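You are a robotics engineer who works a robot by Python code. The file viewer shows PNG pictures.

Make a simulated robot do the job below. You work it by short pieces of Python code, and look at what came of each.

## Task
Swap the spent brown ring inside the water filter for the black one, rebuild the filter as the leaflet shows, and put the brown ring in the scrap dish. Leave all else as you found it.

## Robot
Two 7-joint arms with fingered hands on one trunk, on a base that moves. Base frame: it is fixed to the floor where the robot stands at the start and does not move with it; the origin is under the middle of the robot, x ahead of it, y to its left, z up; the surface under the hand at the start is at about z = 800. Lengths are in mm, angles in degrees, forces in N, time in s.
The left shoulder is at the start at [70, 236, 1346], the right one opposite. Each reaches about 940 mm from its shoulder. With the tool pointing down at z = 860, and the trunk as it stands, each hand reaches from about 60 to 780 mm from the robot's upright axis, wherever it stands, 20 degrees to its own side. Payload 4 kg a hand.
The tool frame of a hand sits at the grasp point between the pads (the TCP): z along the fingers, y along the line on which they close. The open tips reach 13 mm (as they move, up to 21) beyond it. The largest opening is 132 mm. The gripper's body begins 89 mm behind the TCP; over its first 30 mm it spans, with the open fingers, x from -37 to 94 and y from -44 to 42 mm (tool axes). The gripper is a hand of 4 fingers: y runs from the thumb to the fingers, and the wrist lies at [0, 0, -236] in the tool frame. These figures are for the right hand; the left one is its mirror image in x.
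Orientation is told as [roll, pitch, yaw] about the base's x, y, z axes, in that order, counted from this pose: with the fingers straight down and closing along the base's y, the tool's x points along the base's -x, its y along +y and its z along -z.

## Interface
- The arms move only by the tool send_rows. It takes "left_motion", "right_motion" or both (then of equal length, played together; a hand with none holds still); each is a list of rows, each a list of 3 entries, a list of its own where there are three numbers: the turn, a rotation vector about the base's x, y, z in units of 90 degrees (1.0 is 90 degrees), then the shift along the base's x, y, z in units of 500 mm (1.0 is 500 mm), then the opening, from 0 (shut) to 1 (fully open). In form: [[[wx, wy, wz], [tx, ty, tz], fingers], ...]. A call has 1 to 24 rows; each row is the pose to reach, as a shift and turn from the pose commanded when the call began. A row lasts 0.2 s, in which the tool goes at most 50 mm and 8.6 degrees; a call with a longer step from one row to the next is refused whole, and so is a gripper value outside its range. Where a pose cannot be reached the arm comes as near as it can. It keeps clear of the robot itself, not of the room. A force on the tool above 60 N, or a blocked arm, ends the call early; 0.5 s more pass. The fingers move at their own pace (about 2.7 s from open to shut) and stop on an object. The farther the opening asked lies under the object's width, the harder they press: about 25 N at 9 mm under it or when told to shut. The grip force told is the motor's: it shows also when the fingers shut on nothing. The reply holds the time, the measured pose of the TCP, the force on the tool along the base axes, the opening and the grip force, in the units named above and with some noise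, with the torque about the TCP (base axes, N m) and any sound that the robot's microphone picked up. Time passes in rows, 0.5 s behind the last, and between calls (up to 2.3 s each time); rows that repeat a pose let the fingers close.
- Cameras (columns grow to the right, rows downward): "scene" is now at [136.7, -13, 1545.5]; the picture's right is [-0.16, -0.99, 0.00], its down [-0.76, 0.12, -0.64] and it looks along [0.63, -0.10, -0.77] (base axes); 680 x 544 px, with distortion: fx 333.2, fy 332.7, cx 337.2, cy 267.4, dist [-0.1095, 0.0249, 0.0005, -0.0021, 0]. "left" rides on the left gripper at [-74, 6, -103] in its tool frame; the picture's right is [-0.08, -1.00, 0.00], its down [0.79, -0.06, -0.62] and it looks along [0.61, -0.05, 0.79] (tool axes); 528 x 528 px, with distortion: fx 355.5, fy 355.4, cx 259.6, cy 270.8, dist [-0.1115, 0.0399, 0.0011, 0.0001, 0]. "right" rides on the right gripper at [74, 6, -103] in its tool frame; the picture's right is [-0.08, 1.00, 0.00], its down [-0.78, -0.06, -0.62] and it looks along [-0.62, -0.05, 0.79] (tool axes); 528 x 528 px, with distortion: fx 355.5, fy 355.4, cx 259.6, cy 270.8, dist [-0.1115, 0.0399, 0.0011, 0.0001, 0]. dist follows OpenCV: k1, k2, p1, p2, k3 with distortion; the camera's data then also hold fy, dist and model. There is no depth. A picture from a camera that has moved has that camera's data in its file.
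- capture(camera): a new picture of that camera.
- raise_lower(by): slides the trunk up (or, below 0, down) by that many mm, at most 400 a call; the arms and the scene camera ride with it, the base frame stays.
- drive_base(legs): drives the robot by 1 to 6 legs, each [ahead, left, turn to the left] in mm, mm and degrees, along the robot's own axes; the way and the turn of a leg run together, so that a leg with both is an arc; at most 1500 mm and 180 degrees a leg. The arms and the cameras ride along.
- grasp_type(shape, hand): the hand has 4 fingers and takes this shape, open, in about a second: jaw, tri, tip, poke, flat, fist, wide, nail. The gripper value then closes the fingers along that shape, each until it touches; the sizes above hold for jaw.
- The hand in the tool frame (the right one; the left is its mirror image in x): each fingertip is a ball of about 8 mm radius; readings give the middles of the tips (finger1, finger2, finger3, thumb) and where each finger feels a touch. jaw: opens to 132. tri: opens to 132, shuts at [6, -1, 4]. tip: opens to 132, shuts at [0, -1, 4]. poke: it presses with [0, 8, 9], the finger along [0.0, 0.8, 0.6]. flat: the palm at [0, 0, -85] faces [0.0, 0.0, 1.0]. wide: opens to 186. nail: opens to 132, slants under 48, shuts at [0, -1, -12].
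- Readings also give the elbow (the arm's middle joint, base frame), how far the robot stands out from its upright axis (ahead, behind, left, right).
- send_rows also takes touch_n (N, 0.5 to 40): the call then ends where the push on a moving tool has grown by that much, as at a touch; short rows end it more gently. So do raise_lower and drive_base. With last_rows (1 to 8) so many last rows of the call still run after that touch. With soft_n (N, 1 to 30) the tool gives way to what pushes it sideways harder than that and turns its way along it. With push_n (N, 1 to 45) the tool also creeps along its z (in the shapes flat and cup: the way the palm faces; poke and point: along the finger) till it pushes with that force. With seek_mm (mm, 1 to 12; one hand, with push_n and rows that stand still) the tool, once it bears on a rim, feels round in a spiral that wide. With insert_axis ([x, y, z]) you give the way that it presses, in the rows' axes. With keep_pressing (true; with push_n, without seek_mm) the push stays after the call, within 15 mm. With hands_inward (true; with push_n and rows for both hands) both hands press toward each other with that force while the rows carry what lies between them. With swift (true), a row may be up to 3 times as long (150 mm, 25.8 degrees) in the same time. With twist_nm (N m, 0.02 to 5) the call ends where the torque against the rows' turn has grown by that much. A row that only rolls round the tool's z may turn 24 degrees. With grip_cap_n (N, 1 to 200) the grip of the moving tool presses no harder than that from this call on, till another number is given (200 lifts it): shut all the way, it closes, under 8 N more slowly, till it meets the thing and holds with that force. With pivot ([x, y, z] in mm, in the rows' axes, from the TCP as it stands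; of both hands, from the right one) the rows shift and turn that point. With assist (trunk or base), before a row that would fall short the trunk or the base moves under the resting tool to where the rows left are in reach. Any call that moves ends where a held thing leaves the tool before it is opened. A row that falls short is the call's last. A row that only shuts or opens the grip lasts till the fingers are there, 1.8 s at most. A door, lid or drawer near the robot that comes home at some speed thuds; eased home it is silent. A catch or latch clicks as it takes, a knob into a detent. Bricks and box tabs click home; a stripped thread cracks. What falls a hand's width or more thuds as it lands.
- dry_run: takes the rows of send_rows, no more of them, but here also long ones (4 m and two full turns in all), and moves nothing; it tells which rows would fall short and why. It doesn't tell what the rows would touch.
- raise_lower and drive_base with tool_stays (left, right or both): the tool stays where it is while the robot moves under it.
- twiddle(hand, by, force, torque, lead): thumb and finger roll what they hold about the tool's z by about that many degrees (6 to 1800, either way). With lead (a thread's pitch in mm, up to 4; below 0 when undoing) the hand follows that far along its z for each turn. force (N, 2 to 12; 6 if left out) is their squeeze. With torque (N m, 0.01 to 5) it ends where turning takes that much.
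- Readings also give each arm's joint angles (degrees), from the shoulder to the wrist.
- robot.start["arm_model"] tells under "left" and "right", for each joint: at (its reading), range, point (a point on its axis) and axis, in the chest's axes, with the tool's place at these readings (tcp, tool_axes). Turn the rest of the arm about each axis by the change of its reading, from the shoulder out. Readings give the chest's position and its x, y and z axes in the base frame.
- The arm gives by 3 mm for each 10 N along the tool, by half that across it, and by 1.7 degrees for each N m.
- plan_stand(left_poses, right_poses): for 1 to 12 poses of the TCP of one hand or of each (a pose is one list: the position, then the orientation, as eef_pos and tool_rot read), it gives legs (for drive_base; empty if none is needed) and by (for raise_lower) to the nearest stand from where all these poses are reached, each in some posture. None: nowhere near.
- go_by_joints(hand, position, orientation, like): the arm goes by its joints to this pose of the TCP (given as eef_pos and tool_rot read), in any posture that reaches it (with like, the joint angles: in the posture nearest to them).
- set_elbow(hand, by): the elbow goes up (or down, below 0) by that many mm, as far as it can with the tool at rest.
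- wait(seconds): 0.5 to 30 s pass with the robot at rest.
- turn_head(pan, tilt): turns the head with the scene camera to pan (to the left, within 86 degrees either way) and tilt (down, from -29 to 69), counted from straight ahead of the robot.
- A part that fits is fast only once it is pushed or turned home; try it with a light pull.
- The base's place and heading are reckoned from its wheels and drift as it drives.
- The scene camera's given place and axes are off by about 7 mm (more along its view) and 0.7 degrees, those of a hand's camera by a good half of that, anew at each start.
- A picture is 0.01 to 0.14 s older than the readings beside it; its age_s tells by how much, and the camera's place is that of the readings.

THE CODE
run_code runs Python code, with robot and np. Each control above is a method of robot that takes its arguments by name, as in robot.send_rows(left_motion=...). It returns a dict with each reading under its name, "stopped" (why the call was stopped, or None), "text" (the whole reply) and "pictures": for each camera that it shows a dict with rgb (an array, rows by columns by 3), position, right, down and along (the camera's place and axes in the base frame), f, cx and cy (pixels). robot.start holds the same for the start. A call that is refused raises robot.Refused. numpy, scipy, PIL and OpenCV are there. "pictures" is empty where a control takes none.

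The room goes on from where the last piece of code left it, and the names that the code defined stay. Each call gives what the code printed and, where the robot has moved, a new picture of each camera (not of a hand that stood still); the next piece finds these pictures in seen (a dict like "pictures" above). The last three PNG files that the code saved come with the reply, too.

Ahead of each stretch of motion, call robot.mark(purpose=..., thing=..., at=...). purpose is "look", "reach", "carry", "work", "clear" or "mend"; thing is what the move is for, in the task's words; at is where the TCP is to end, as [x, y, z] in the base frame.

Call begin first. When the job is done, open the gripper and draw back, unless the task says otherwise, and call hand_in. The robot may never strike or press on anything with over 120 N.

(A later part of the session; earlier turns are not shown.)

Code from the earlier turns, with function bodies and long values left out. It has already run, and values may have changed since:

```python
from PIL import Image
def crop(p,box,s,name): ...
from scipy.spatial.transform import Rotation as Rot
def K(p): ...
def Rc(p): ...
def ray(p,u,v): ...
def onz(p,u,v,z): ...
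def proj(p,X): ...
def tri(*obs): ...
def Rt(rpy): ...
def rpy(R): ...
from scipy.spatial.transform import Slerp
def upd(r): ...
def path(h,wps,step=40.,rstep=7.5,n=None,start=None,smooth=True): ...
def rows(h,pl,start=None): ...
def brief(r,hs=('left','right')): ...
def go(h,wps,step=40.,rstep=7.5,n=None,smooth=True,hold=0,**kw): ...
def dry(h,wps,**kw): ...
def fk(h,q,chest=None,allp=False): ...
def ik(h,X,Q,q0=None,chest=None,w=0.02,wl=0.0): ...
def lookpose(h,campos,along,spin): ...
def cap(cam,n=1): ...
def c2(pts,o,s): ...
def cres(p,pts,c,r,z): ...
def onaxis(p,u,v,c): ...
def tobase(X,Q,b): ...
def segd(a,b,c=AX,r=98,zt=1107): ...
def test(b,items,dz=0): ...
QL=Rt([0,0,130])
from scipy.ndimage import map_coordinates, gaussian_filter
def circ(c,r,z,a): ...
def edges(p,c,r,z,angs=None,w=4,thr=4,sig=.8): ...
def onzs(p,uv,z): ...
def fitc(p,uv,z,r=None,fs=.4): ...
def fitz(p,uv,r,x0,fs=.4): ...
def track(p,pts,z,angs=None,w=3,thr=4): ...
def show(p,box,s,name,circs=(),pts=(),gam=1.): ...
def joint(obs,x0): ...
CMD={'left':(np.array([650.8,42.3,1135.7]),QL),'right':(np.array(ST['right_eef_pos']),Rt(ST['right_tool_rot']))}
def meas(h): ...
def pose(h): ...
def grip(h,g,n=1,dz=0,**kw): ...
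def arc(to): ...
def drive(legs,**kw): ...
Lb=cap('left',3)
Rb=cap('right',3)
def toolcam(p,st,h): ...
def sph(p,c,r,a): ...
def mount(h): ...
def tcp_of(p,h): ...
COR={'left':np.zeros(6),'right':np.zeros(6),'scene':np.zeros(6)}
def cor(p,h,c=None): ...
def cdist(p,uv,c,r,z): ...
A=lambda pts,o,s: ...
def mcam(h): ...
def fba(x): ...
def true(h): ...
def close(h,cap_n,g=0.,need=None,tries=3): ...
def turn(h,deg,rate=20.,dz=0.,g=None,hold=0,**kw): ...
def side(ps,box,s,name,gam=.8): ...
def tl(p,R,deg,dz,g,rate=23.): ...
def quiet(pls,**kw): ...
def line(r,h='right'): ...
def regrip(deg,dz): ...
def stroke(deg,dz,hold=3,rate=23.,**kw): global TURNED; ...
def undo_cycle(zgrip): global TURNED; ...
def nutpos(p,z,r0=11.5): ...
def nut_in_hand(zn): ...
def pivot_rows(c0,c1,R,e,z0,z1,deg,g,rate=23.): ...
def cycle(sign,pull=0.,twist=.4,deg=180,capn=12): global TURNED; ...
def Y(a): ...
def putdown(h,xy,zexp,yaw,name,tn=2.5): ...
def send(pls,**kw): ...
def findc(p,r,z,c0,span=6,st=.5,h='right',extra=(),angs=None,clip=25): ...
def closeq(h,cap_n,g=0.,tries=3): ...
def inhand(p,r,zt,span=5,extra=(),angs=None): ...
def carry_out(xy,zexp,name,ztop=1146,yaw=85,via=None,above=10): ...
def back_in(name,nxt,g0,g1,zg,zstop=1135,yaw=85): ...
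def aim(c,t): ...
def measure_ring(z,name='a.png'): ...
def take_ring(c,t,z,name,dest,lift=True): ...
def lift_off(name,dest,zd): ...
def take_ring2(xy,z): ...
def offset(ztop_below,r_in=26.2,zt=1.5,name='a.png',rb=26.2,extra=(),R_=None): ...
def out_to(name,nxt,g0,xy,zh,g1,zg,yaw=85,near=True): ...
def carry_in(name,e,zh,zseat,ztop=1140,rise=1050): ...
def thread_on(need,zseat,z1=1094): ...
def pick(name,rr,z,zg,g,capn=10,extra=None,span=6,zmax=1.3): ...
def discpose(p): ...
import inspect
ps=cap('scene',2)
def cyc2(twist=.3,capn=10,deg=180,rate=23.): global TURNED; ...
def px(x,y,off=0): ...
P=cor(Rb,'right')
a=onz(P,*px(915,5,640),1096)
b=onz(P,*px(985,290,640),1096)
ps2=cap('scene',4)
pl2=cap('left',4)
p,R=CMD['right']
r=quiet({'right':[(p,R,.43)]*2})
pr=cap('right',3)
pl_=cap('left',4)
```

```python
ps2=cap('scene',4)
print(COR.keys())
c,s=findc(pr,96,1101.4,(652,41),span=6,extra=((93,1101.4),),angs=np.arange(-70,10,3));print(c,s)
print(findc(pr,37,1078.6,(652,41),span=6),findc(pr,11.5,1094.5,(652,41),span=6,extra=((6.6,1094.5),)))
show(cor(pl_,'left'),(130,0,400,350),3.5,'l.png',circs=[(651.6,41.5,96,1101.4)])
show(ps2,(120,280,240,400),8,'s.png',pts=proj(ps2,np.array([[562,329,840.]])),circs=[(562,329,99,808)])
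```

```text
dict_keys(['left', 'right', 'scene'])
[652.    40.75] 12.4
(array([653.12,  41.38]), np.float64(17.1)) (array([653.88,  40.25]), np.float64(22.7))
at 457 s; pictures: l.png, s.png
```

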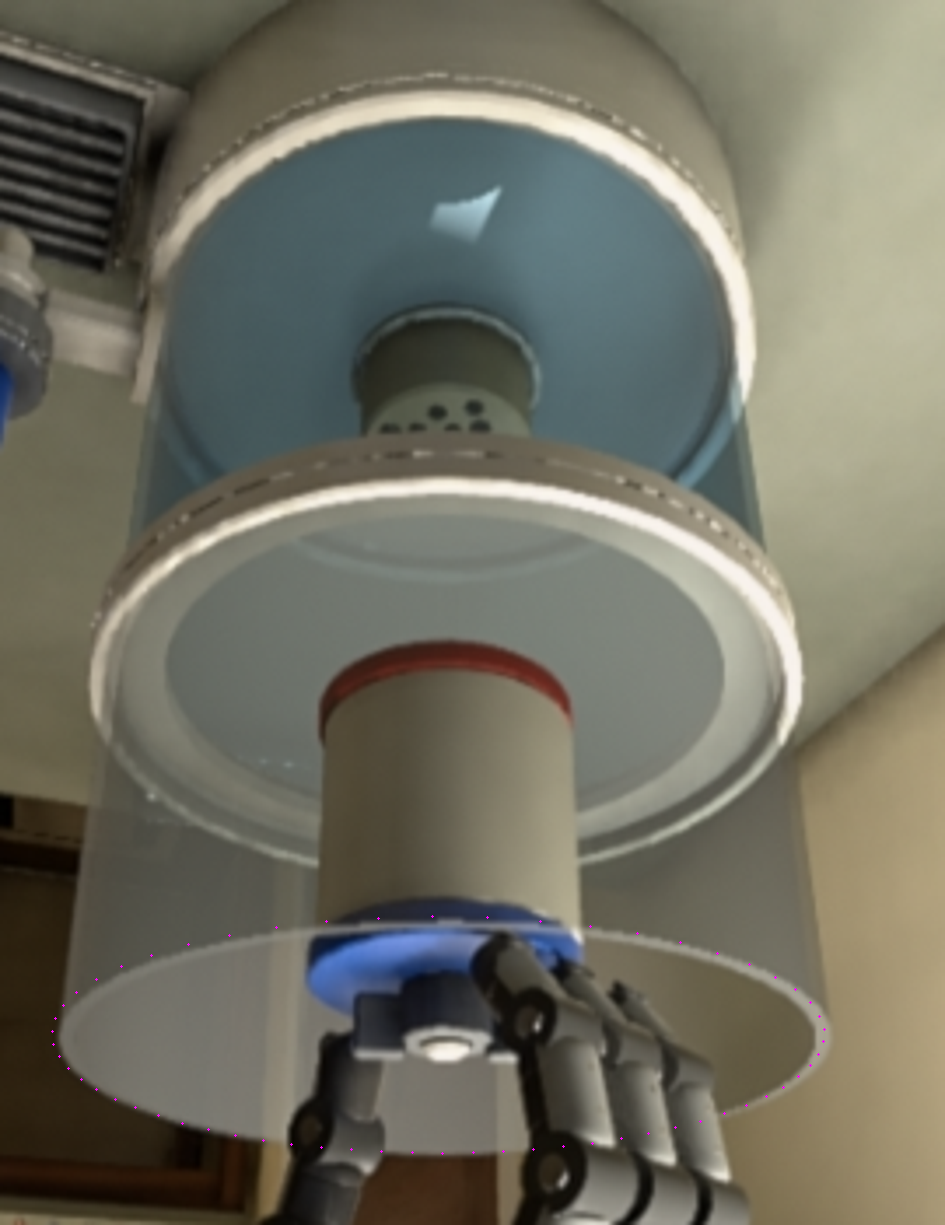

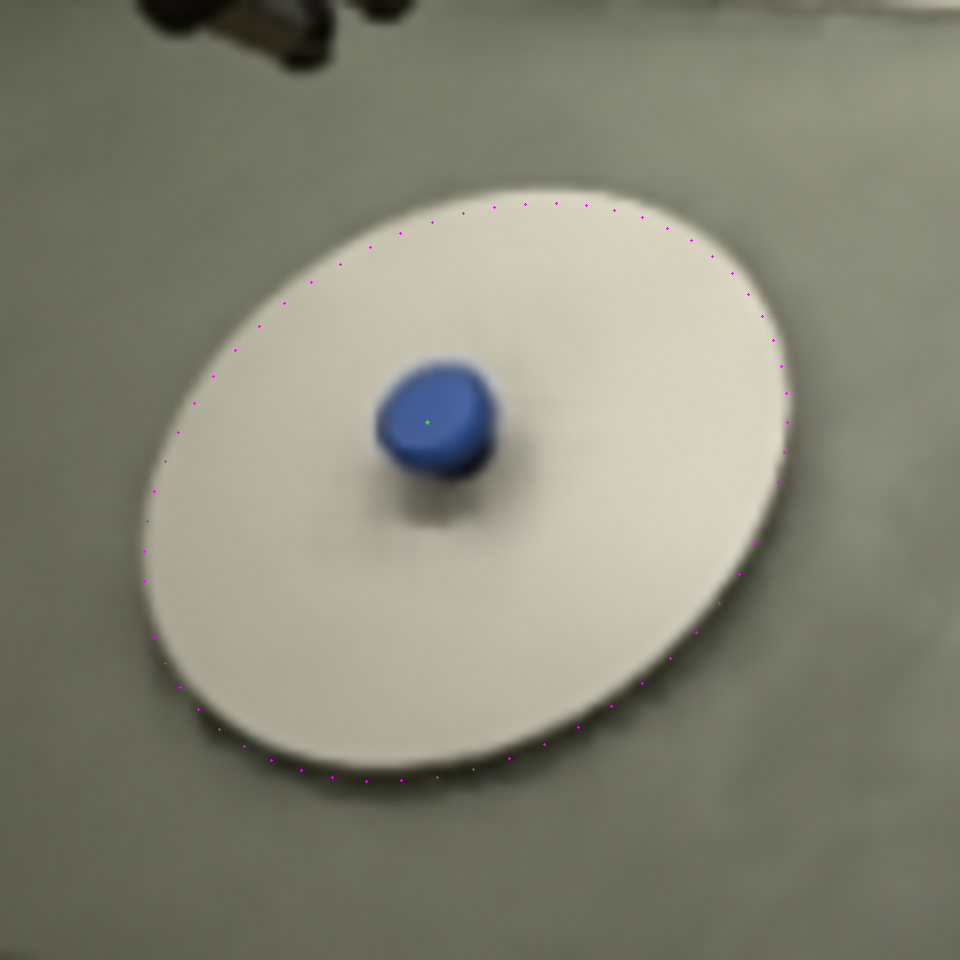

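```python
CMD['left']=meas('left')
p,R=CMD['right']
wr=[(p+[0,0,45],R,.5),((635,-40,1160),Y(15.),.7),((590,-190,1150),Y(72.),.9)]
wl=[((565,300,1040),None,.7),((562,330,895),QL,.45)]
pl0,Rl0=CMD['left'];wl[0]=(wl[0][0],Slerp([0,1],Rot.from_matrix([Rl0,QL]))(.55).as_matrix(),.7)
dry('right',wr);dry('left',wl)
```

```text
16 every row is in reach
right fingertips at the last pose, as now bent (base frame): [[546.0, -203.0, 1143.0], [553.0, -181.0, 1144.0], [559.0, -159.0, 1144.0], [623.0, -204.0, 1146.0]]
9 every row is in reach
left fingertips at the last pose, as now bent (base frame): [[495.0, 303.0, 890.0], [510.0, 286.0, 890.0], [525.0, 268.0, 890.0], [614.0, 373.0, 891.0]]
at 457 s; pictures: scene
```

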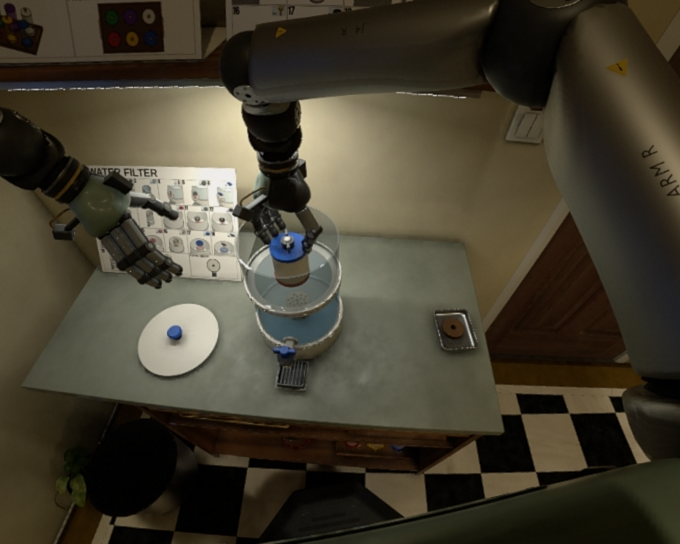

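```python
robot.mark(purpose='reach',thing='lid',at=[562,330,895])
a=path('right',wr,n=17,start=CMD['right']);b=path('left',wl,n=17,start=CMD['left'])
r=send({'right':a,'left':b})
pr=cap('right',3);pl_=cap('left',4)
k=findc(pl_,99,812,(563,329),span=8,h='left');print(k)
print(findc(pr,96,1101.4,(652,41),span=6,extra=((93,1101.4),)))
show(cor(pl_,'left'),(0,0,528,528),2,'l.png',circs=[(*k[0],99,812),(*k[0],16,846)])
Image.fromarray(pr['rgb']).resize((1056,1056),Image.BICUBIC).save('r.png')
```

```text
t 462.0 stopped None
right eef_pos=[587.7, -193.0, 1151.1] tool_rot=[-0.5, 0.0, 72.3] ft_force=[-0.1, -0.7, -0.1] torque=[0.05, 0.0, 0.02] gripper_width=118.0 grip_force=0.0 joint angles=[139.1, 36.3, -127.6, 122.8, -65.4, 28.6, 23.5] elbow=[484.7, -454.4, 1542.9]
left eef_pos=[561.2, 326.6, 894.7] tool_rot=[0.2, -0.2, 129.7] ft_force=[0.9, 0.1, -0.4] torque=[0.0, 0.01, 0.06] gripper_width=58.7 grip_force=0.1 joint angles=[96.4, 40.2, -125.2, 84.8, -59.6, 7.5, -21.1] elbow=[318.2, 393.0, 1348.4]
left joints allow a turn about the tool's z of: [160.0, -200.0] | right joints allow a turn about the tool's z of: [150.0, -200.0] | chest position: [105.4, -127.3, 1335.3]
(array([563.12, 325.75]), np.float64(16.1))
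(array([651.  ,  40.88]), np.float64(17.5))
at 462 s; pictures: scene, right, left, l.png, r.png
```

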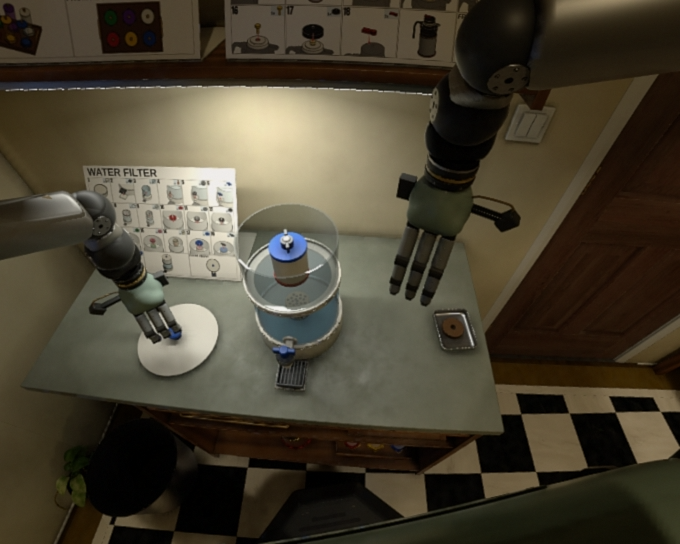

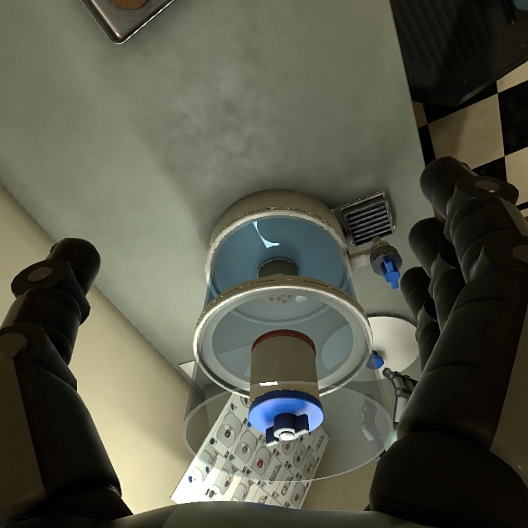

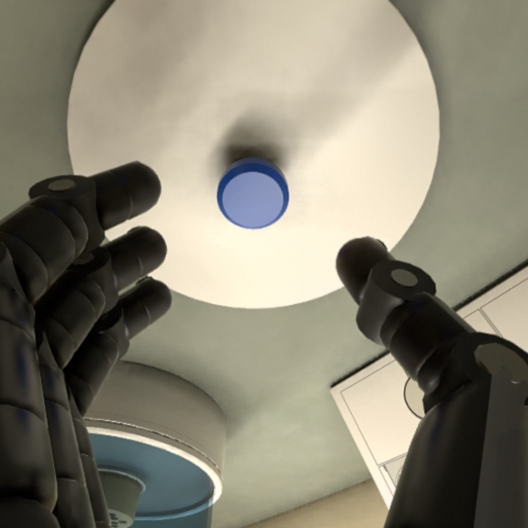

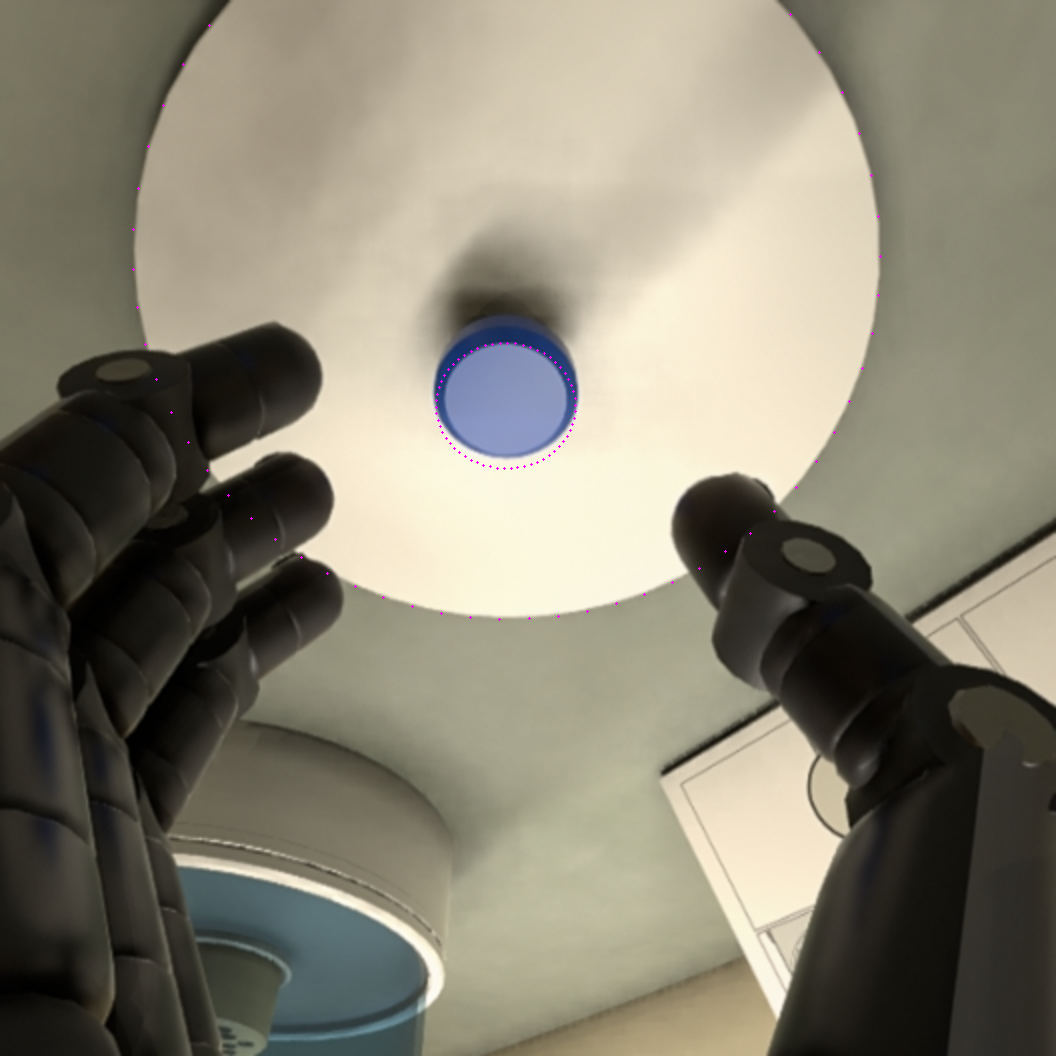

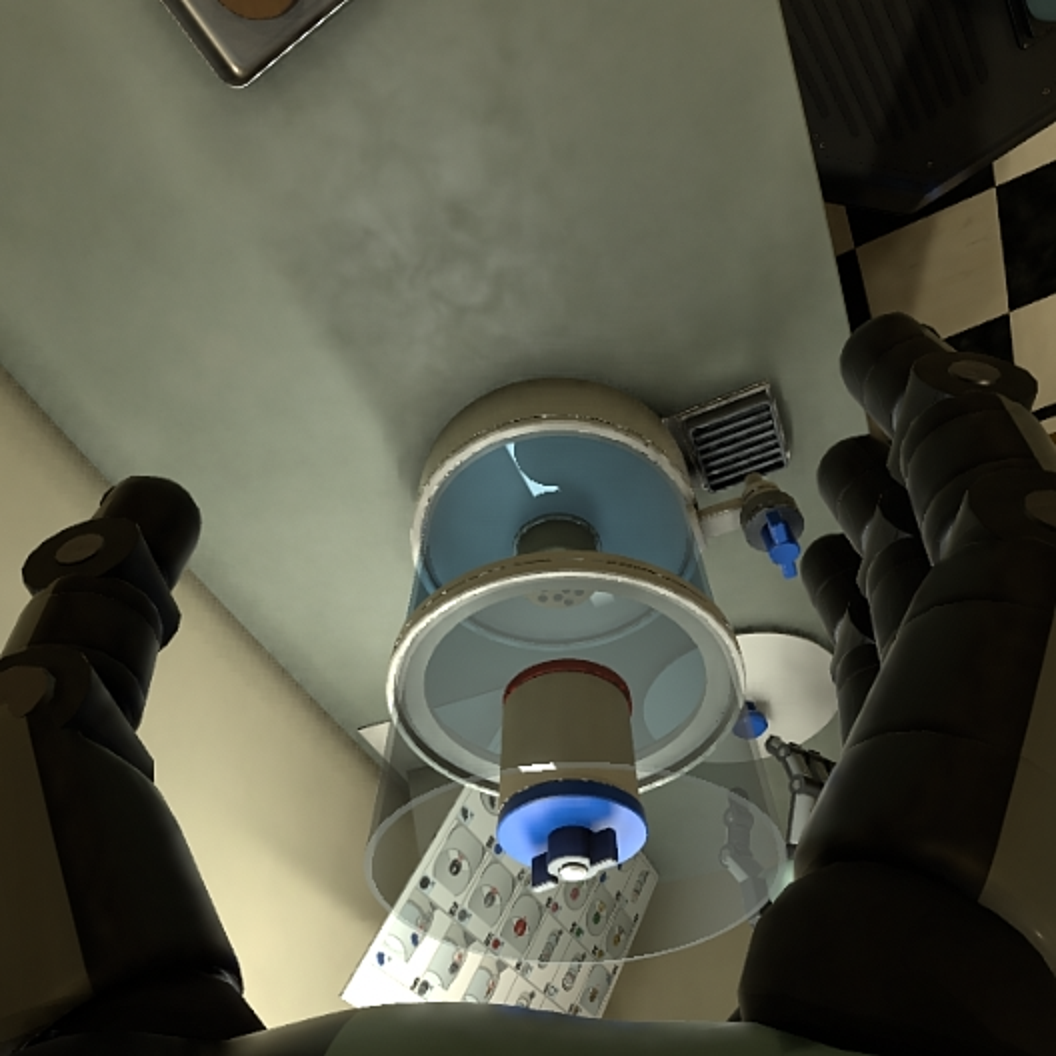

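```python
tt,Q=tcp_of(pl_,'left');kk=findc(pl_,14,844,k[0],span=4,h='left');print(tt,kk)
d=k[0]-tt[:2];print(d)
p,R=CMD['left'];tgt=np.r_[p[:2]+d,836.]
robot.mark(purpose='reach',thing='lid',at=[float(x) for x in tgt])
r=go('left',[(tgt,QL,.42)],step=25.)
r=closeq('left',18)
pl_=cap('left',3);Image.fromarray(pl_['rgb']).resize((1056,1056),Image.BICUBIC).save('l.png')
```

```text
[561.12 327.84 893.8 ] (array([562.75, 326.  ]), np.float64(22.5))
[ 2.   -2.09]
t 463.3 stopped None
left eef_pos=[563.6, 325.2, 836.0] tool_rot=[0.2, -0.1, 129.6] ft_force=[0.3, -0.2, 0.0] torque=[0.01, 0.0, 0.0] gripper_width=55.8 grip_force=0.0 joint angles=[90.8, 36.7, -127.8, 79.2, -53.3, 7.1, -21.6] elbow=[334.3, 379.3, 1314.2]
left joints allow a turn about the tool's z of: [160.0, -210.0] | chest position: [106.0, -127.7, 1330.4]
t 466.9 stop None pos [563.5, 325.5, 836.5] yaw 129.8 F [0.16, -0.03, 0.0] T [0.01, 0.03, 0.02] w 18.4 g 12.7 []
[[-22.7, 2.0, 3.1], [0.1, 24.7, 5.1], [23.5, 7.6, 3.8], [-0.6, -21.2, 2.9]] [[-15.9, 2.6, 2.4], [-0.1, 19.7, 3.7], [16.7, 5.2, 3.7], [1.2, -14.1, 2.3]]
at 467 s; pictures: scene, left, l.png
```

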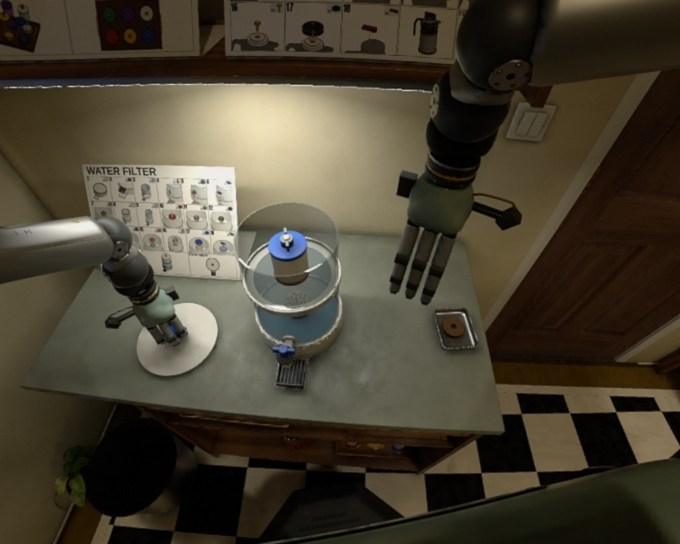

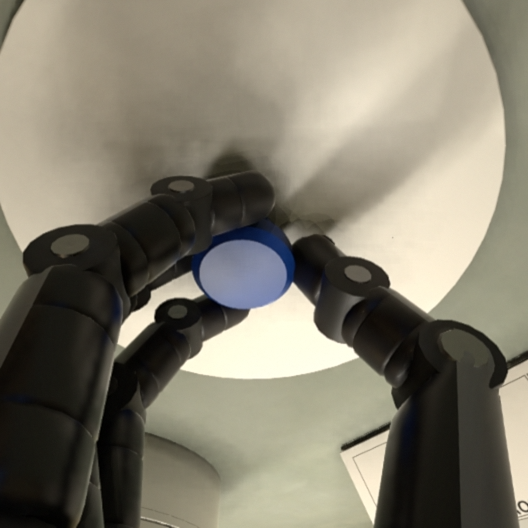

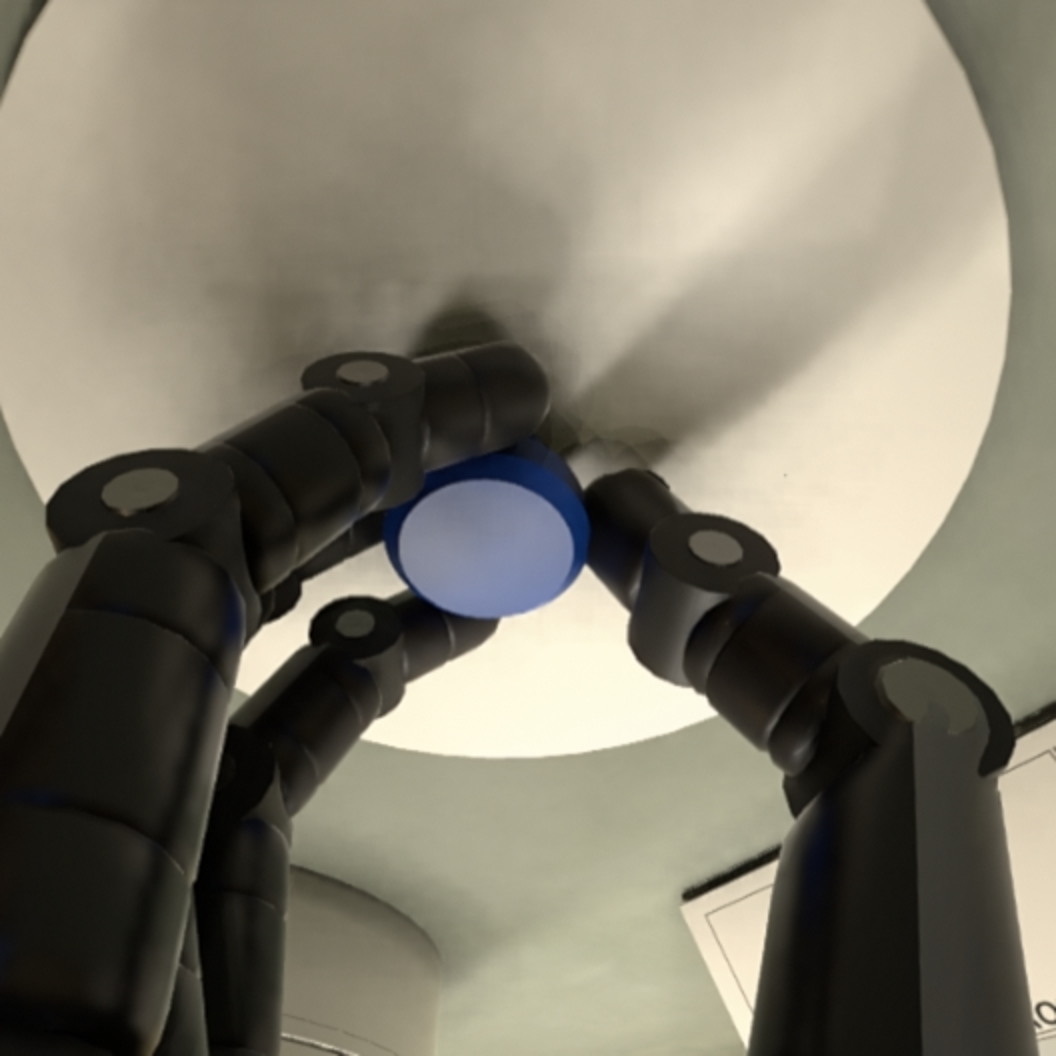

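```python
for nme in ['Lk','Lk2','Lk3']:
    t,Q=tcp_of(globals()[nme],'left');print(nme,t,rpy(Q))
tt,Q=tcp_of(pl_,'left');k=findc(pl_,99,812,(563,326),span=4,h='left');print(tt,k,Q.T@np.r_[k[0]-tt[:2],0])
p,R=CMD['left']
wl=[(p+[0,0,50],QL,0.),((572,305,1090),Y(118.),0.),((595,235,1172),Y(110.),0.),((640,90,1175),Y(98.),0.),((652,42,1152),Y(95.),0.)]
dry('left',wl)
```

```text
Lk [ 656.53   39.4  1193.07] [  0.18  -0.14 130.13]
Lk2 [ 651.94   43.   1133.07] [ -0.14   0.15 130.16]
Lk3 [ 651.39   44.69 1130.85] [  0.02   0.15 130.12]
[563.22 327.87 834.73] (array([562.5 , 326.38]), np.float64(13.1)) [0.69 1.51 0.  ]
16 every row is in reach
left fingertips at the last pose, as now bent (base frame): [[648.0, 63.0, 1149.0], [627.0, 39.0, 1147.0], [646.0, 17.0, 1148.0], [672.0, 42.0, 1149.0]]
at 467 s; pictures: scene
```

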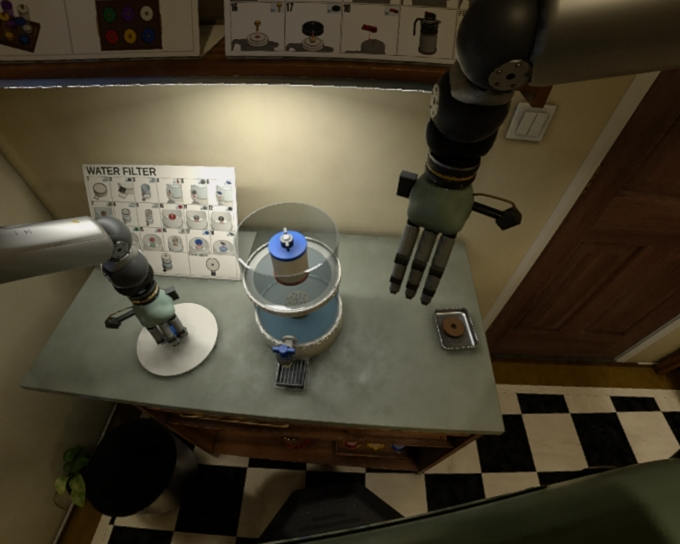

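```python
wl=[(p+[0,0,50],QL,0.),((572,305,1090),QL,0.),((595,235,1172),QL,0.),((640,90,1175),QL,0.),((653,43,1152),QL,0.)]
dry('left',wl)
robot.mark(purpose='carry',thing='lid',at=[653,43,1132])
pl=path('left',wl[:1],step=20.,smooth=False,start=CMD['left'])
pl=[(p+[0,0,8],QL,0.),(p+[0,0,25],QL,0.),(p+[0,0,50],QL,0.)]+path('left',wl[1:],step=35.,start=(p+[0,0,50],QL),smooth=False)[:-1]
e=pl[-1][0];f=np.array([653,43,1152.]);pl+=[(e+(f-e)*s,QL,0.) for s in(.6,.9,1.)]
print(len(pl),[round(np.linalg.norm(a[0]-b[0])) for a,b in zip(pl[:-1],pl[1:])])
r=send({'left':pl})
print(r['left_fingertips'],r.get('left_touch'))
pr=cap('right',4);pl_=cap('left',3);ps2=cap('scene',3)
show(cor(pr,'right'),(150,320,430,528),4,'r.png')
show(ps2,(210,150,380,330),6,'s.png')
```

```text
16 every row is in reach
left fingertips at the last pose, as now bent (base frame): [[636.0, 58.0, 1149.0], [633.0, 26.0, 1147.0], [662.0, 20.0, 1148.0], [669.0, 55.0, 1149.0]]
20 [17, 25, 35, 35, 35, 35, 35, 34, 35, 35, 35, 34, 35, 35, 35, 34, 21, 10, 3]
t 472.1 stopped None
left eef_pos=[653.2, 43.4, 1152.4] tool_rot=[0.1, -0.3, 129.8] ft_force=[0.1, -0.4, -1.5] torque=[0.02, -0.02, 0.0] gripper_width=16.3 grip_force=18.0 joint angles=[122.7, 3.6, -119.0, 78.4, -71.0, 37.2, 6.4] elbow=[395.9, 194.2, 1508.9]
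left_touch: [-, [-0.7, 20.0, 4.5], [16.9, 5.8, 4.5], [1.9, -11.7, 2.3]] | left joints allow a turn about the tool's z of: [200.0, -170.0] | chest position: [108.8, -128.2, 1331.5]
[[-23.5, -1.4, 1.3], [0.2, 25.5, 6.1], [23.2, 7.4, 5.2], [-0.1, -20.0, 3.6]] [None, [-0.7, 20.0, 4.5], [16.9, 5.8, 4.5], [1.9, -11.7, 2.3]]
at 472 s; pictures: scene, left, r.png, s.png
```

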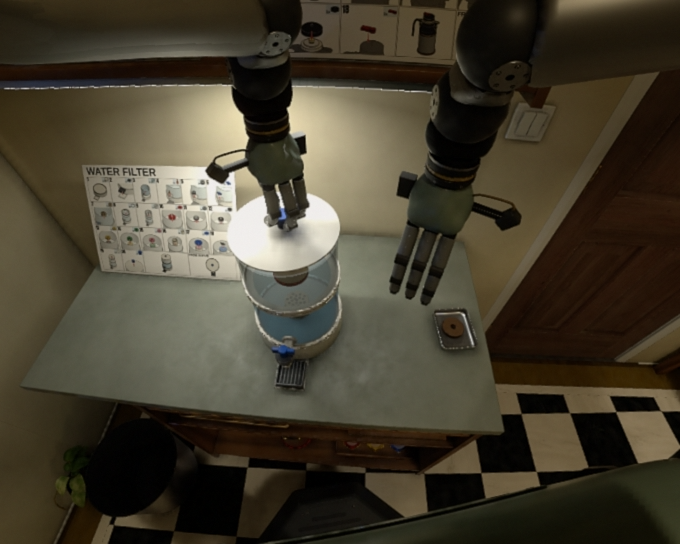

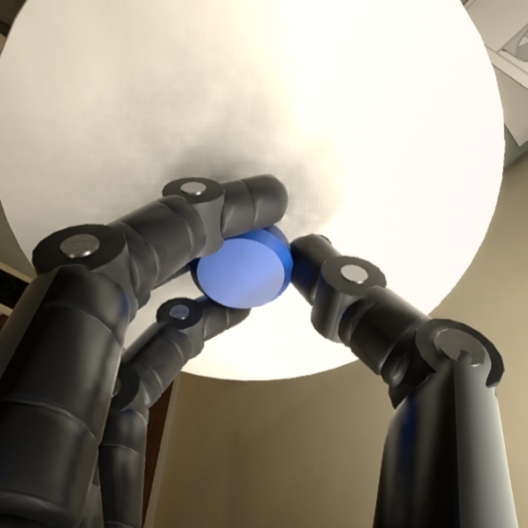

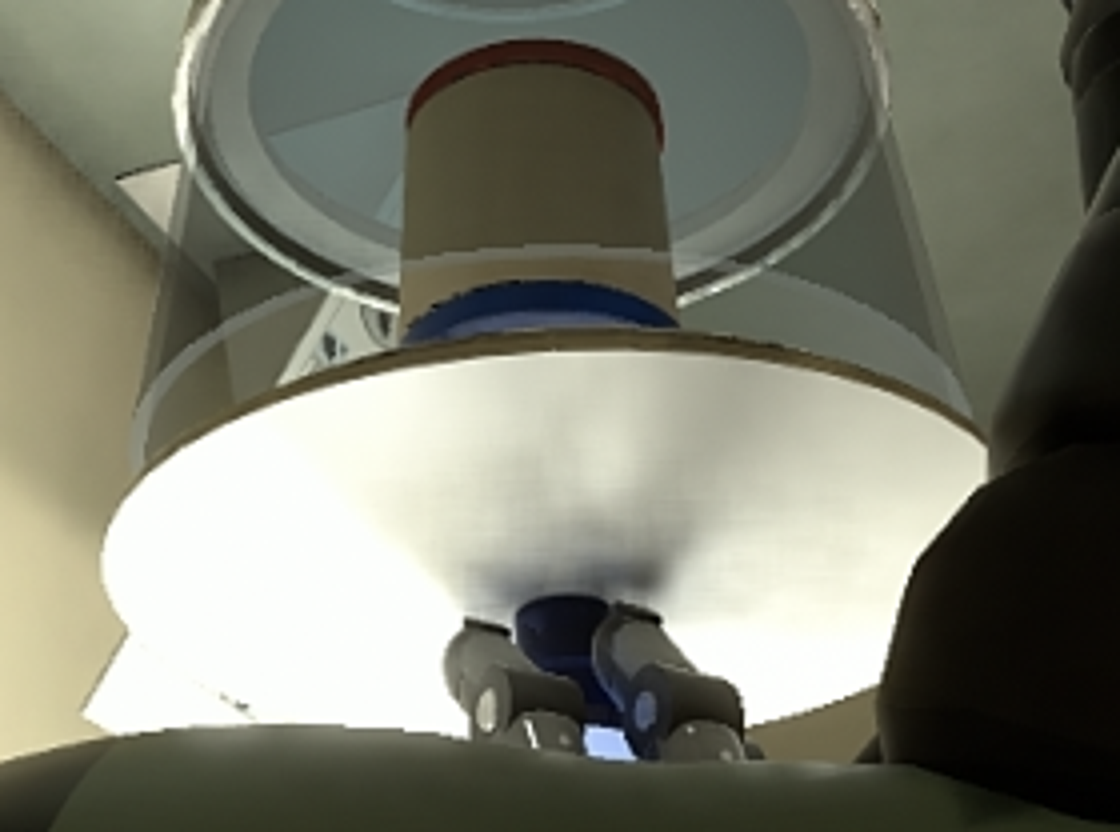

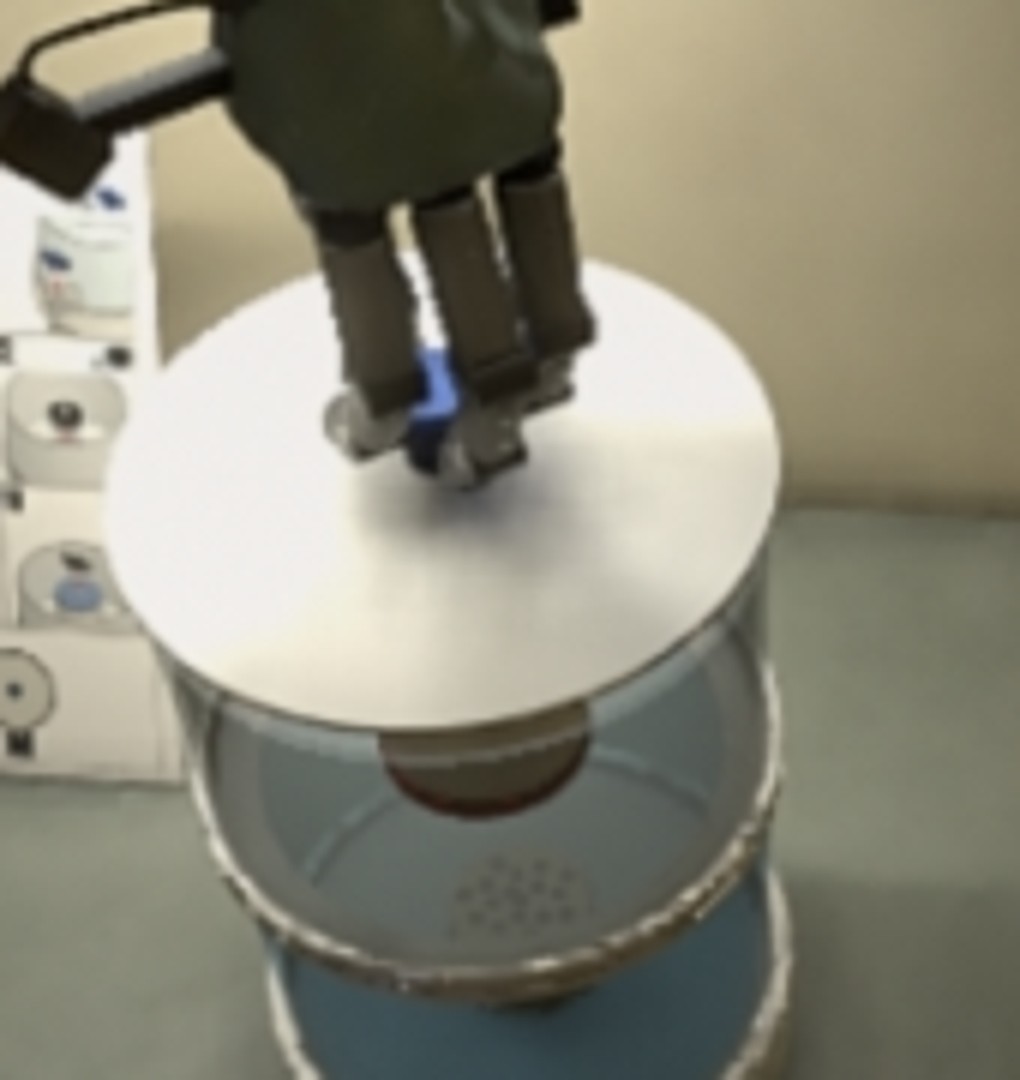

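```python
Pr=cor(pr,'right');Pl=cor(pl_,'left');Ps=cor(ps2,'scene')
def circ3(x,r,a):
    Rm=Rot.from_rotvec(np.radians([x[3],x[4],0])).as_matrix()
    return x[:3]+(Rm@np.stack([r*np.cos(a),r*np.sin(a),0*a])).T
def Gmap(p,clip=30):
    g=gaussian_filter(p['rgb'].astype(float),(.7,.7,0));G=np.sqrt(sum(np.gradient(g[...,k],axis=a)**2 for k in range(3) for a in(0,1)));return G
print('rim right',findc(pr,96,1101.4,(652,41),span=5,extra=((93,1101.4),),angs=np.arange(-170,-30,3)))
print('rim scene',findc(ps2,96,1101.4,(652,41),span=6,h='scene',extra=((93,1101.4),),angs=np.arange(120,250,3)))
for z in(1126,1127.5,1129):
    print(z,'lid right',findc(pr,99,z,(652,41),span=5,clip=200,angs=np.arange(-160,60,3)),'scene',findc(ps2,99,z,(652,41),span=6,h='scene',clip=200),'left',findc(pl_,99,z,(652,41),span=5,h='left',clip=200))
from scipy.optimize import least_squares
obs=[]
for P,angs in((Pr,np.r_[np.arange(-165,30,4)]),(Ps,np.r_[np.arange(-20,-230,-4)]),(Pl,np.arange(0,360,4))):
    uv=edges(P,(652,41.5),99,1127.5,angs,w=4 if P is not Pl else 7,thr=12);obs.append((P,uv));print(len(uv))
def res(x):
    Rm=Rot.from_rotvec(np.radians([x[3],x[4],0])).as_matrix();n=Rm[:,2];out=[]
    a=np.radians(np.arange(0,360,.25));X=circ3(x,99,a)
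    for P,uv in obs:
        q=proj(P,X);out.append(np.linalg.norm(uv[:,None]-q[None],axis=2).min(1))
    return np.concatenate(out)
q=least_squares(res,[652,41.5,1127.5,0,0],loss='cauchy',f_scale=.5,diff_step=None,x_scale=[1,1,1,.5,.5]);print(q.x,np.median(q.fun))
print(tcp_of(pl_,'left')[0])
show(Pr,(150,320,430,528),4,'r.png',pts=proj(Pr,circ3(q.x,99,np.radians(np.arange(0,360,10)))),circs=[(651.5,41,96,1101.4)])
show(Ps,(210,150,380,330),6,'s.png',pts=proj(Ps,circ3(q.x,99,np.radians(np.arange(0,360,10)))),circs=[(651.5,41,96,1101.4)])
```

```text
rim right (array([654.62,  44.38]), np.float64(15.3))
rim scene (array([653.38,  39.5 ]), np.float64(17.8))
1126 lid right (array([650.62,  43.38]), np.float64(57.6)) scene (array([652.38,  39.12]), np.float64(44.3)) left (array([653.88,  41.12]), np.float64(25.5))
1127.5 lid right (array([649.75,  41.25]), np.float64(58.3)) scene (array([651.25,  38.88]), np.float64(45.4)) left (array([651.5 ,  41.62]), np.float64(28.1))
1129 lid right (array([648.5,  39. ]), np.float64(56.5)) scene (array([650. ,  38.5]), np.float64(46.2)) left (array([649.75,  41.5 ]), np.float64(24.2))
44
53
44
[ 650.58   41.69 1127.34    0.09   -0.65] 0.48791827427932094
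[ 651.15   43.83 1149.62]
at 472 s; pictures: r.png, s.png
```

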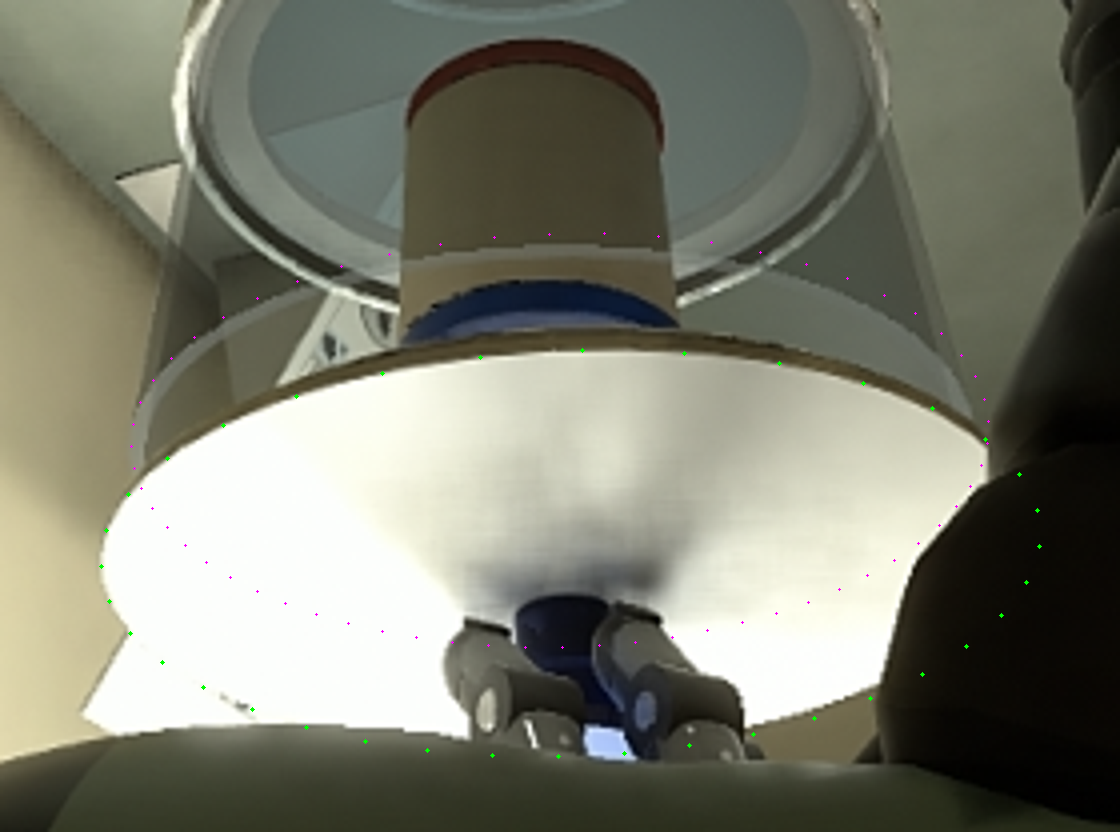

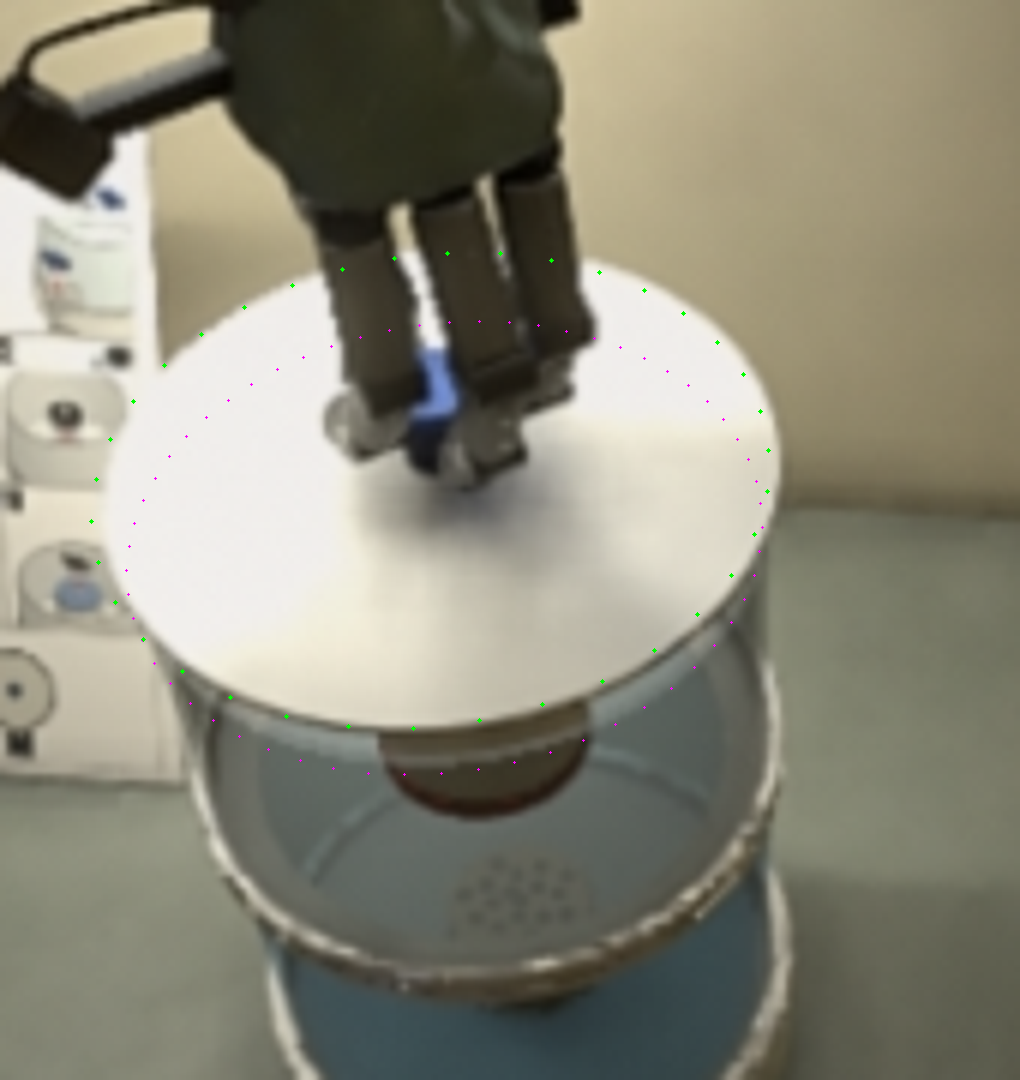

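```python
p,R=CMD['left'];q=p+[2.5,-.3,0]
pl=[(q+[0,0,-3],R,0.)]+[(q+[0,0,-z],R,0.) for z in(7,11,14,16.5,19,21,23,25,27)]
r=quiet({'left':pl},touch_n=3.);line(r,'left');print(CMD['left'][0])
pr=cap('right',4);pl_=cap('left',3);ps2=cap('scene',3)
show(cor(pr,'right'),(150,320,430,528),4,'r.png')
show(ps2,(210,150,380,330),6,'s.png')
print(tcp_of(pl_,'left')[0])
```

```text
t 474.1 stop stopped in row 8 (left hand): the force on the tool changed by as much as was asked; the commanded pose now lies on the row's line, as far along as the tool got pos [655.5, 42.0, 1133.5] yaw 129.8 F [0.6, 1.2, -1.5] T [0.01, 0.02, 0.0] w 16.3 g 18.4 []
[ 655.5   42.7 1133.5]
[ 654.61   43.68 1132.28]
at 474 s; pictures: scene, left, r.png, s.png
```

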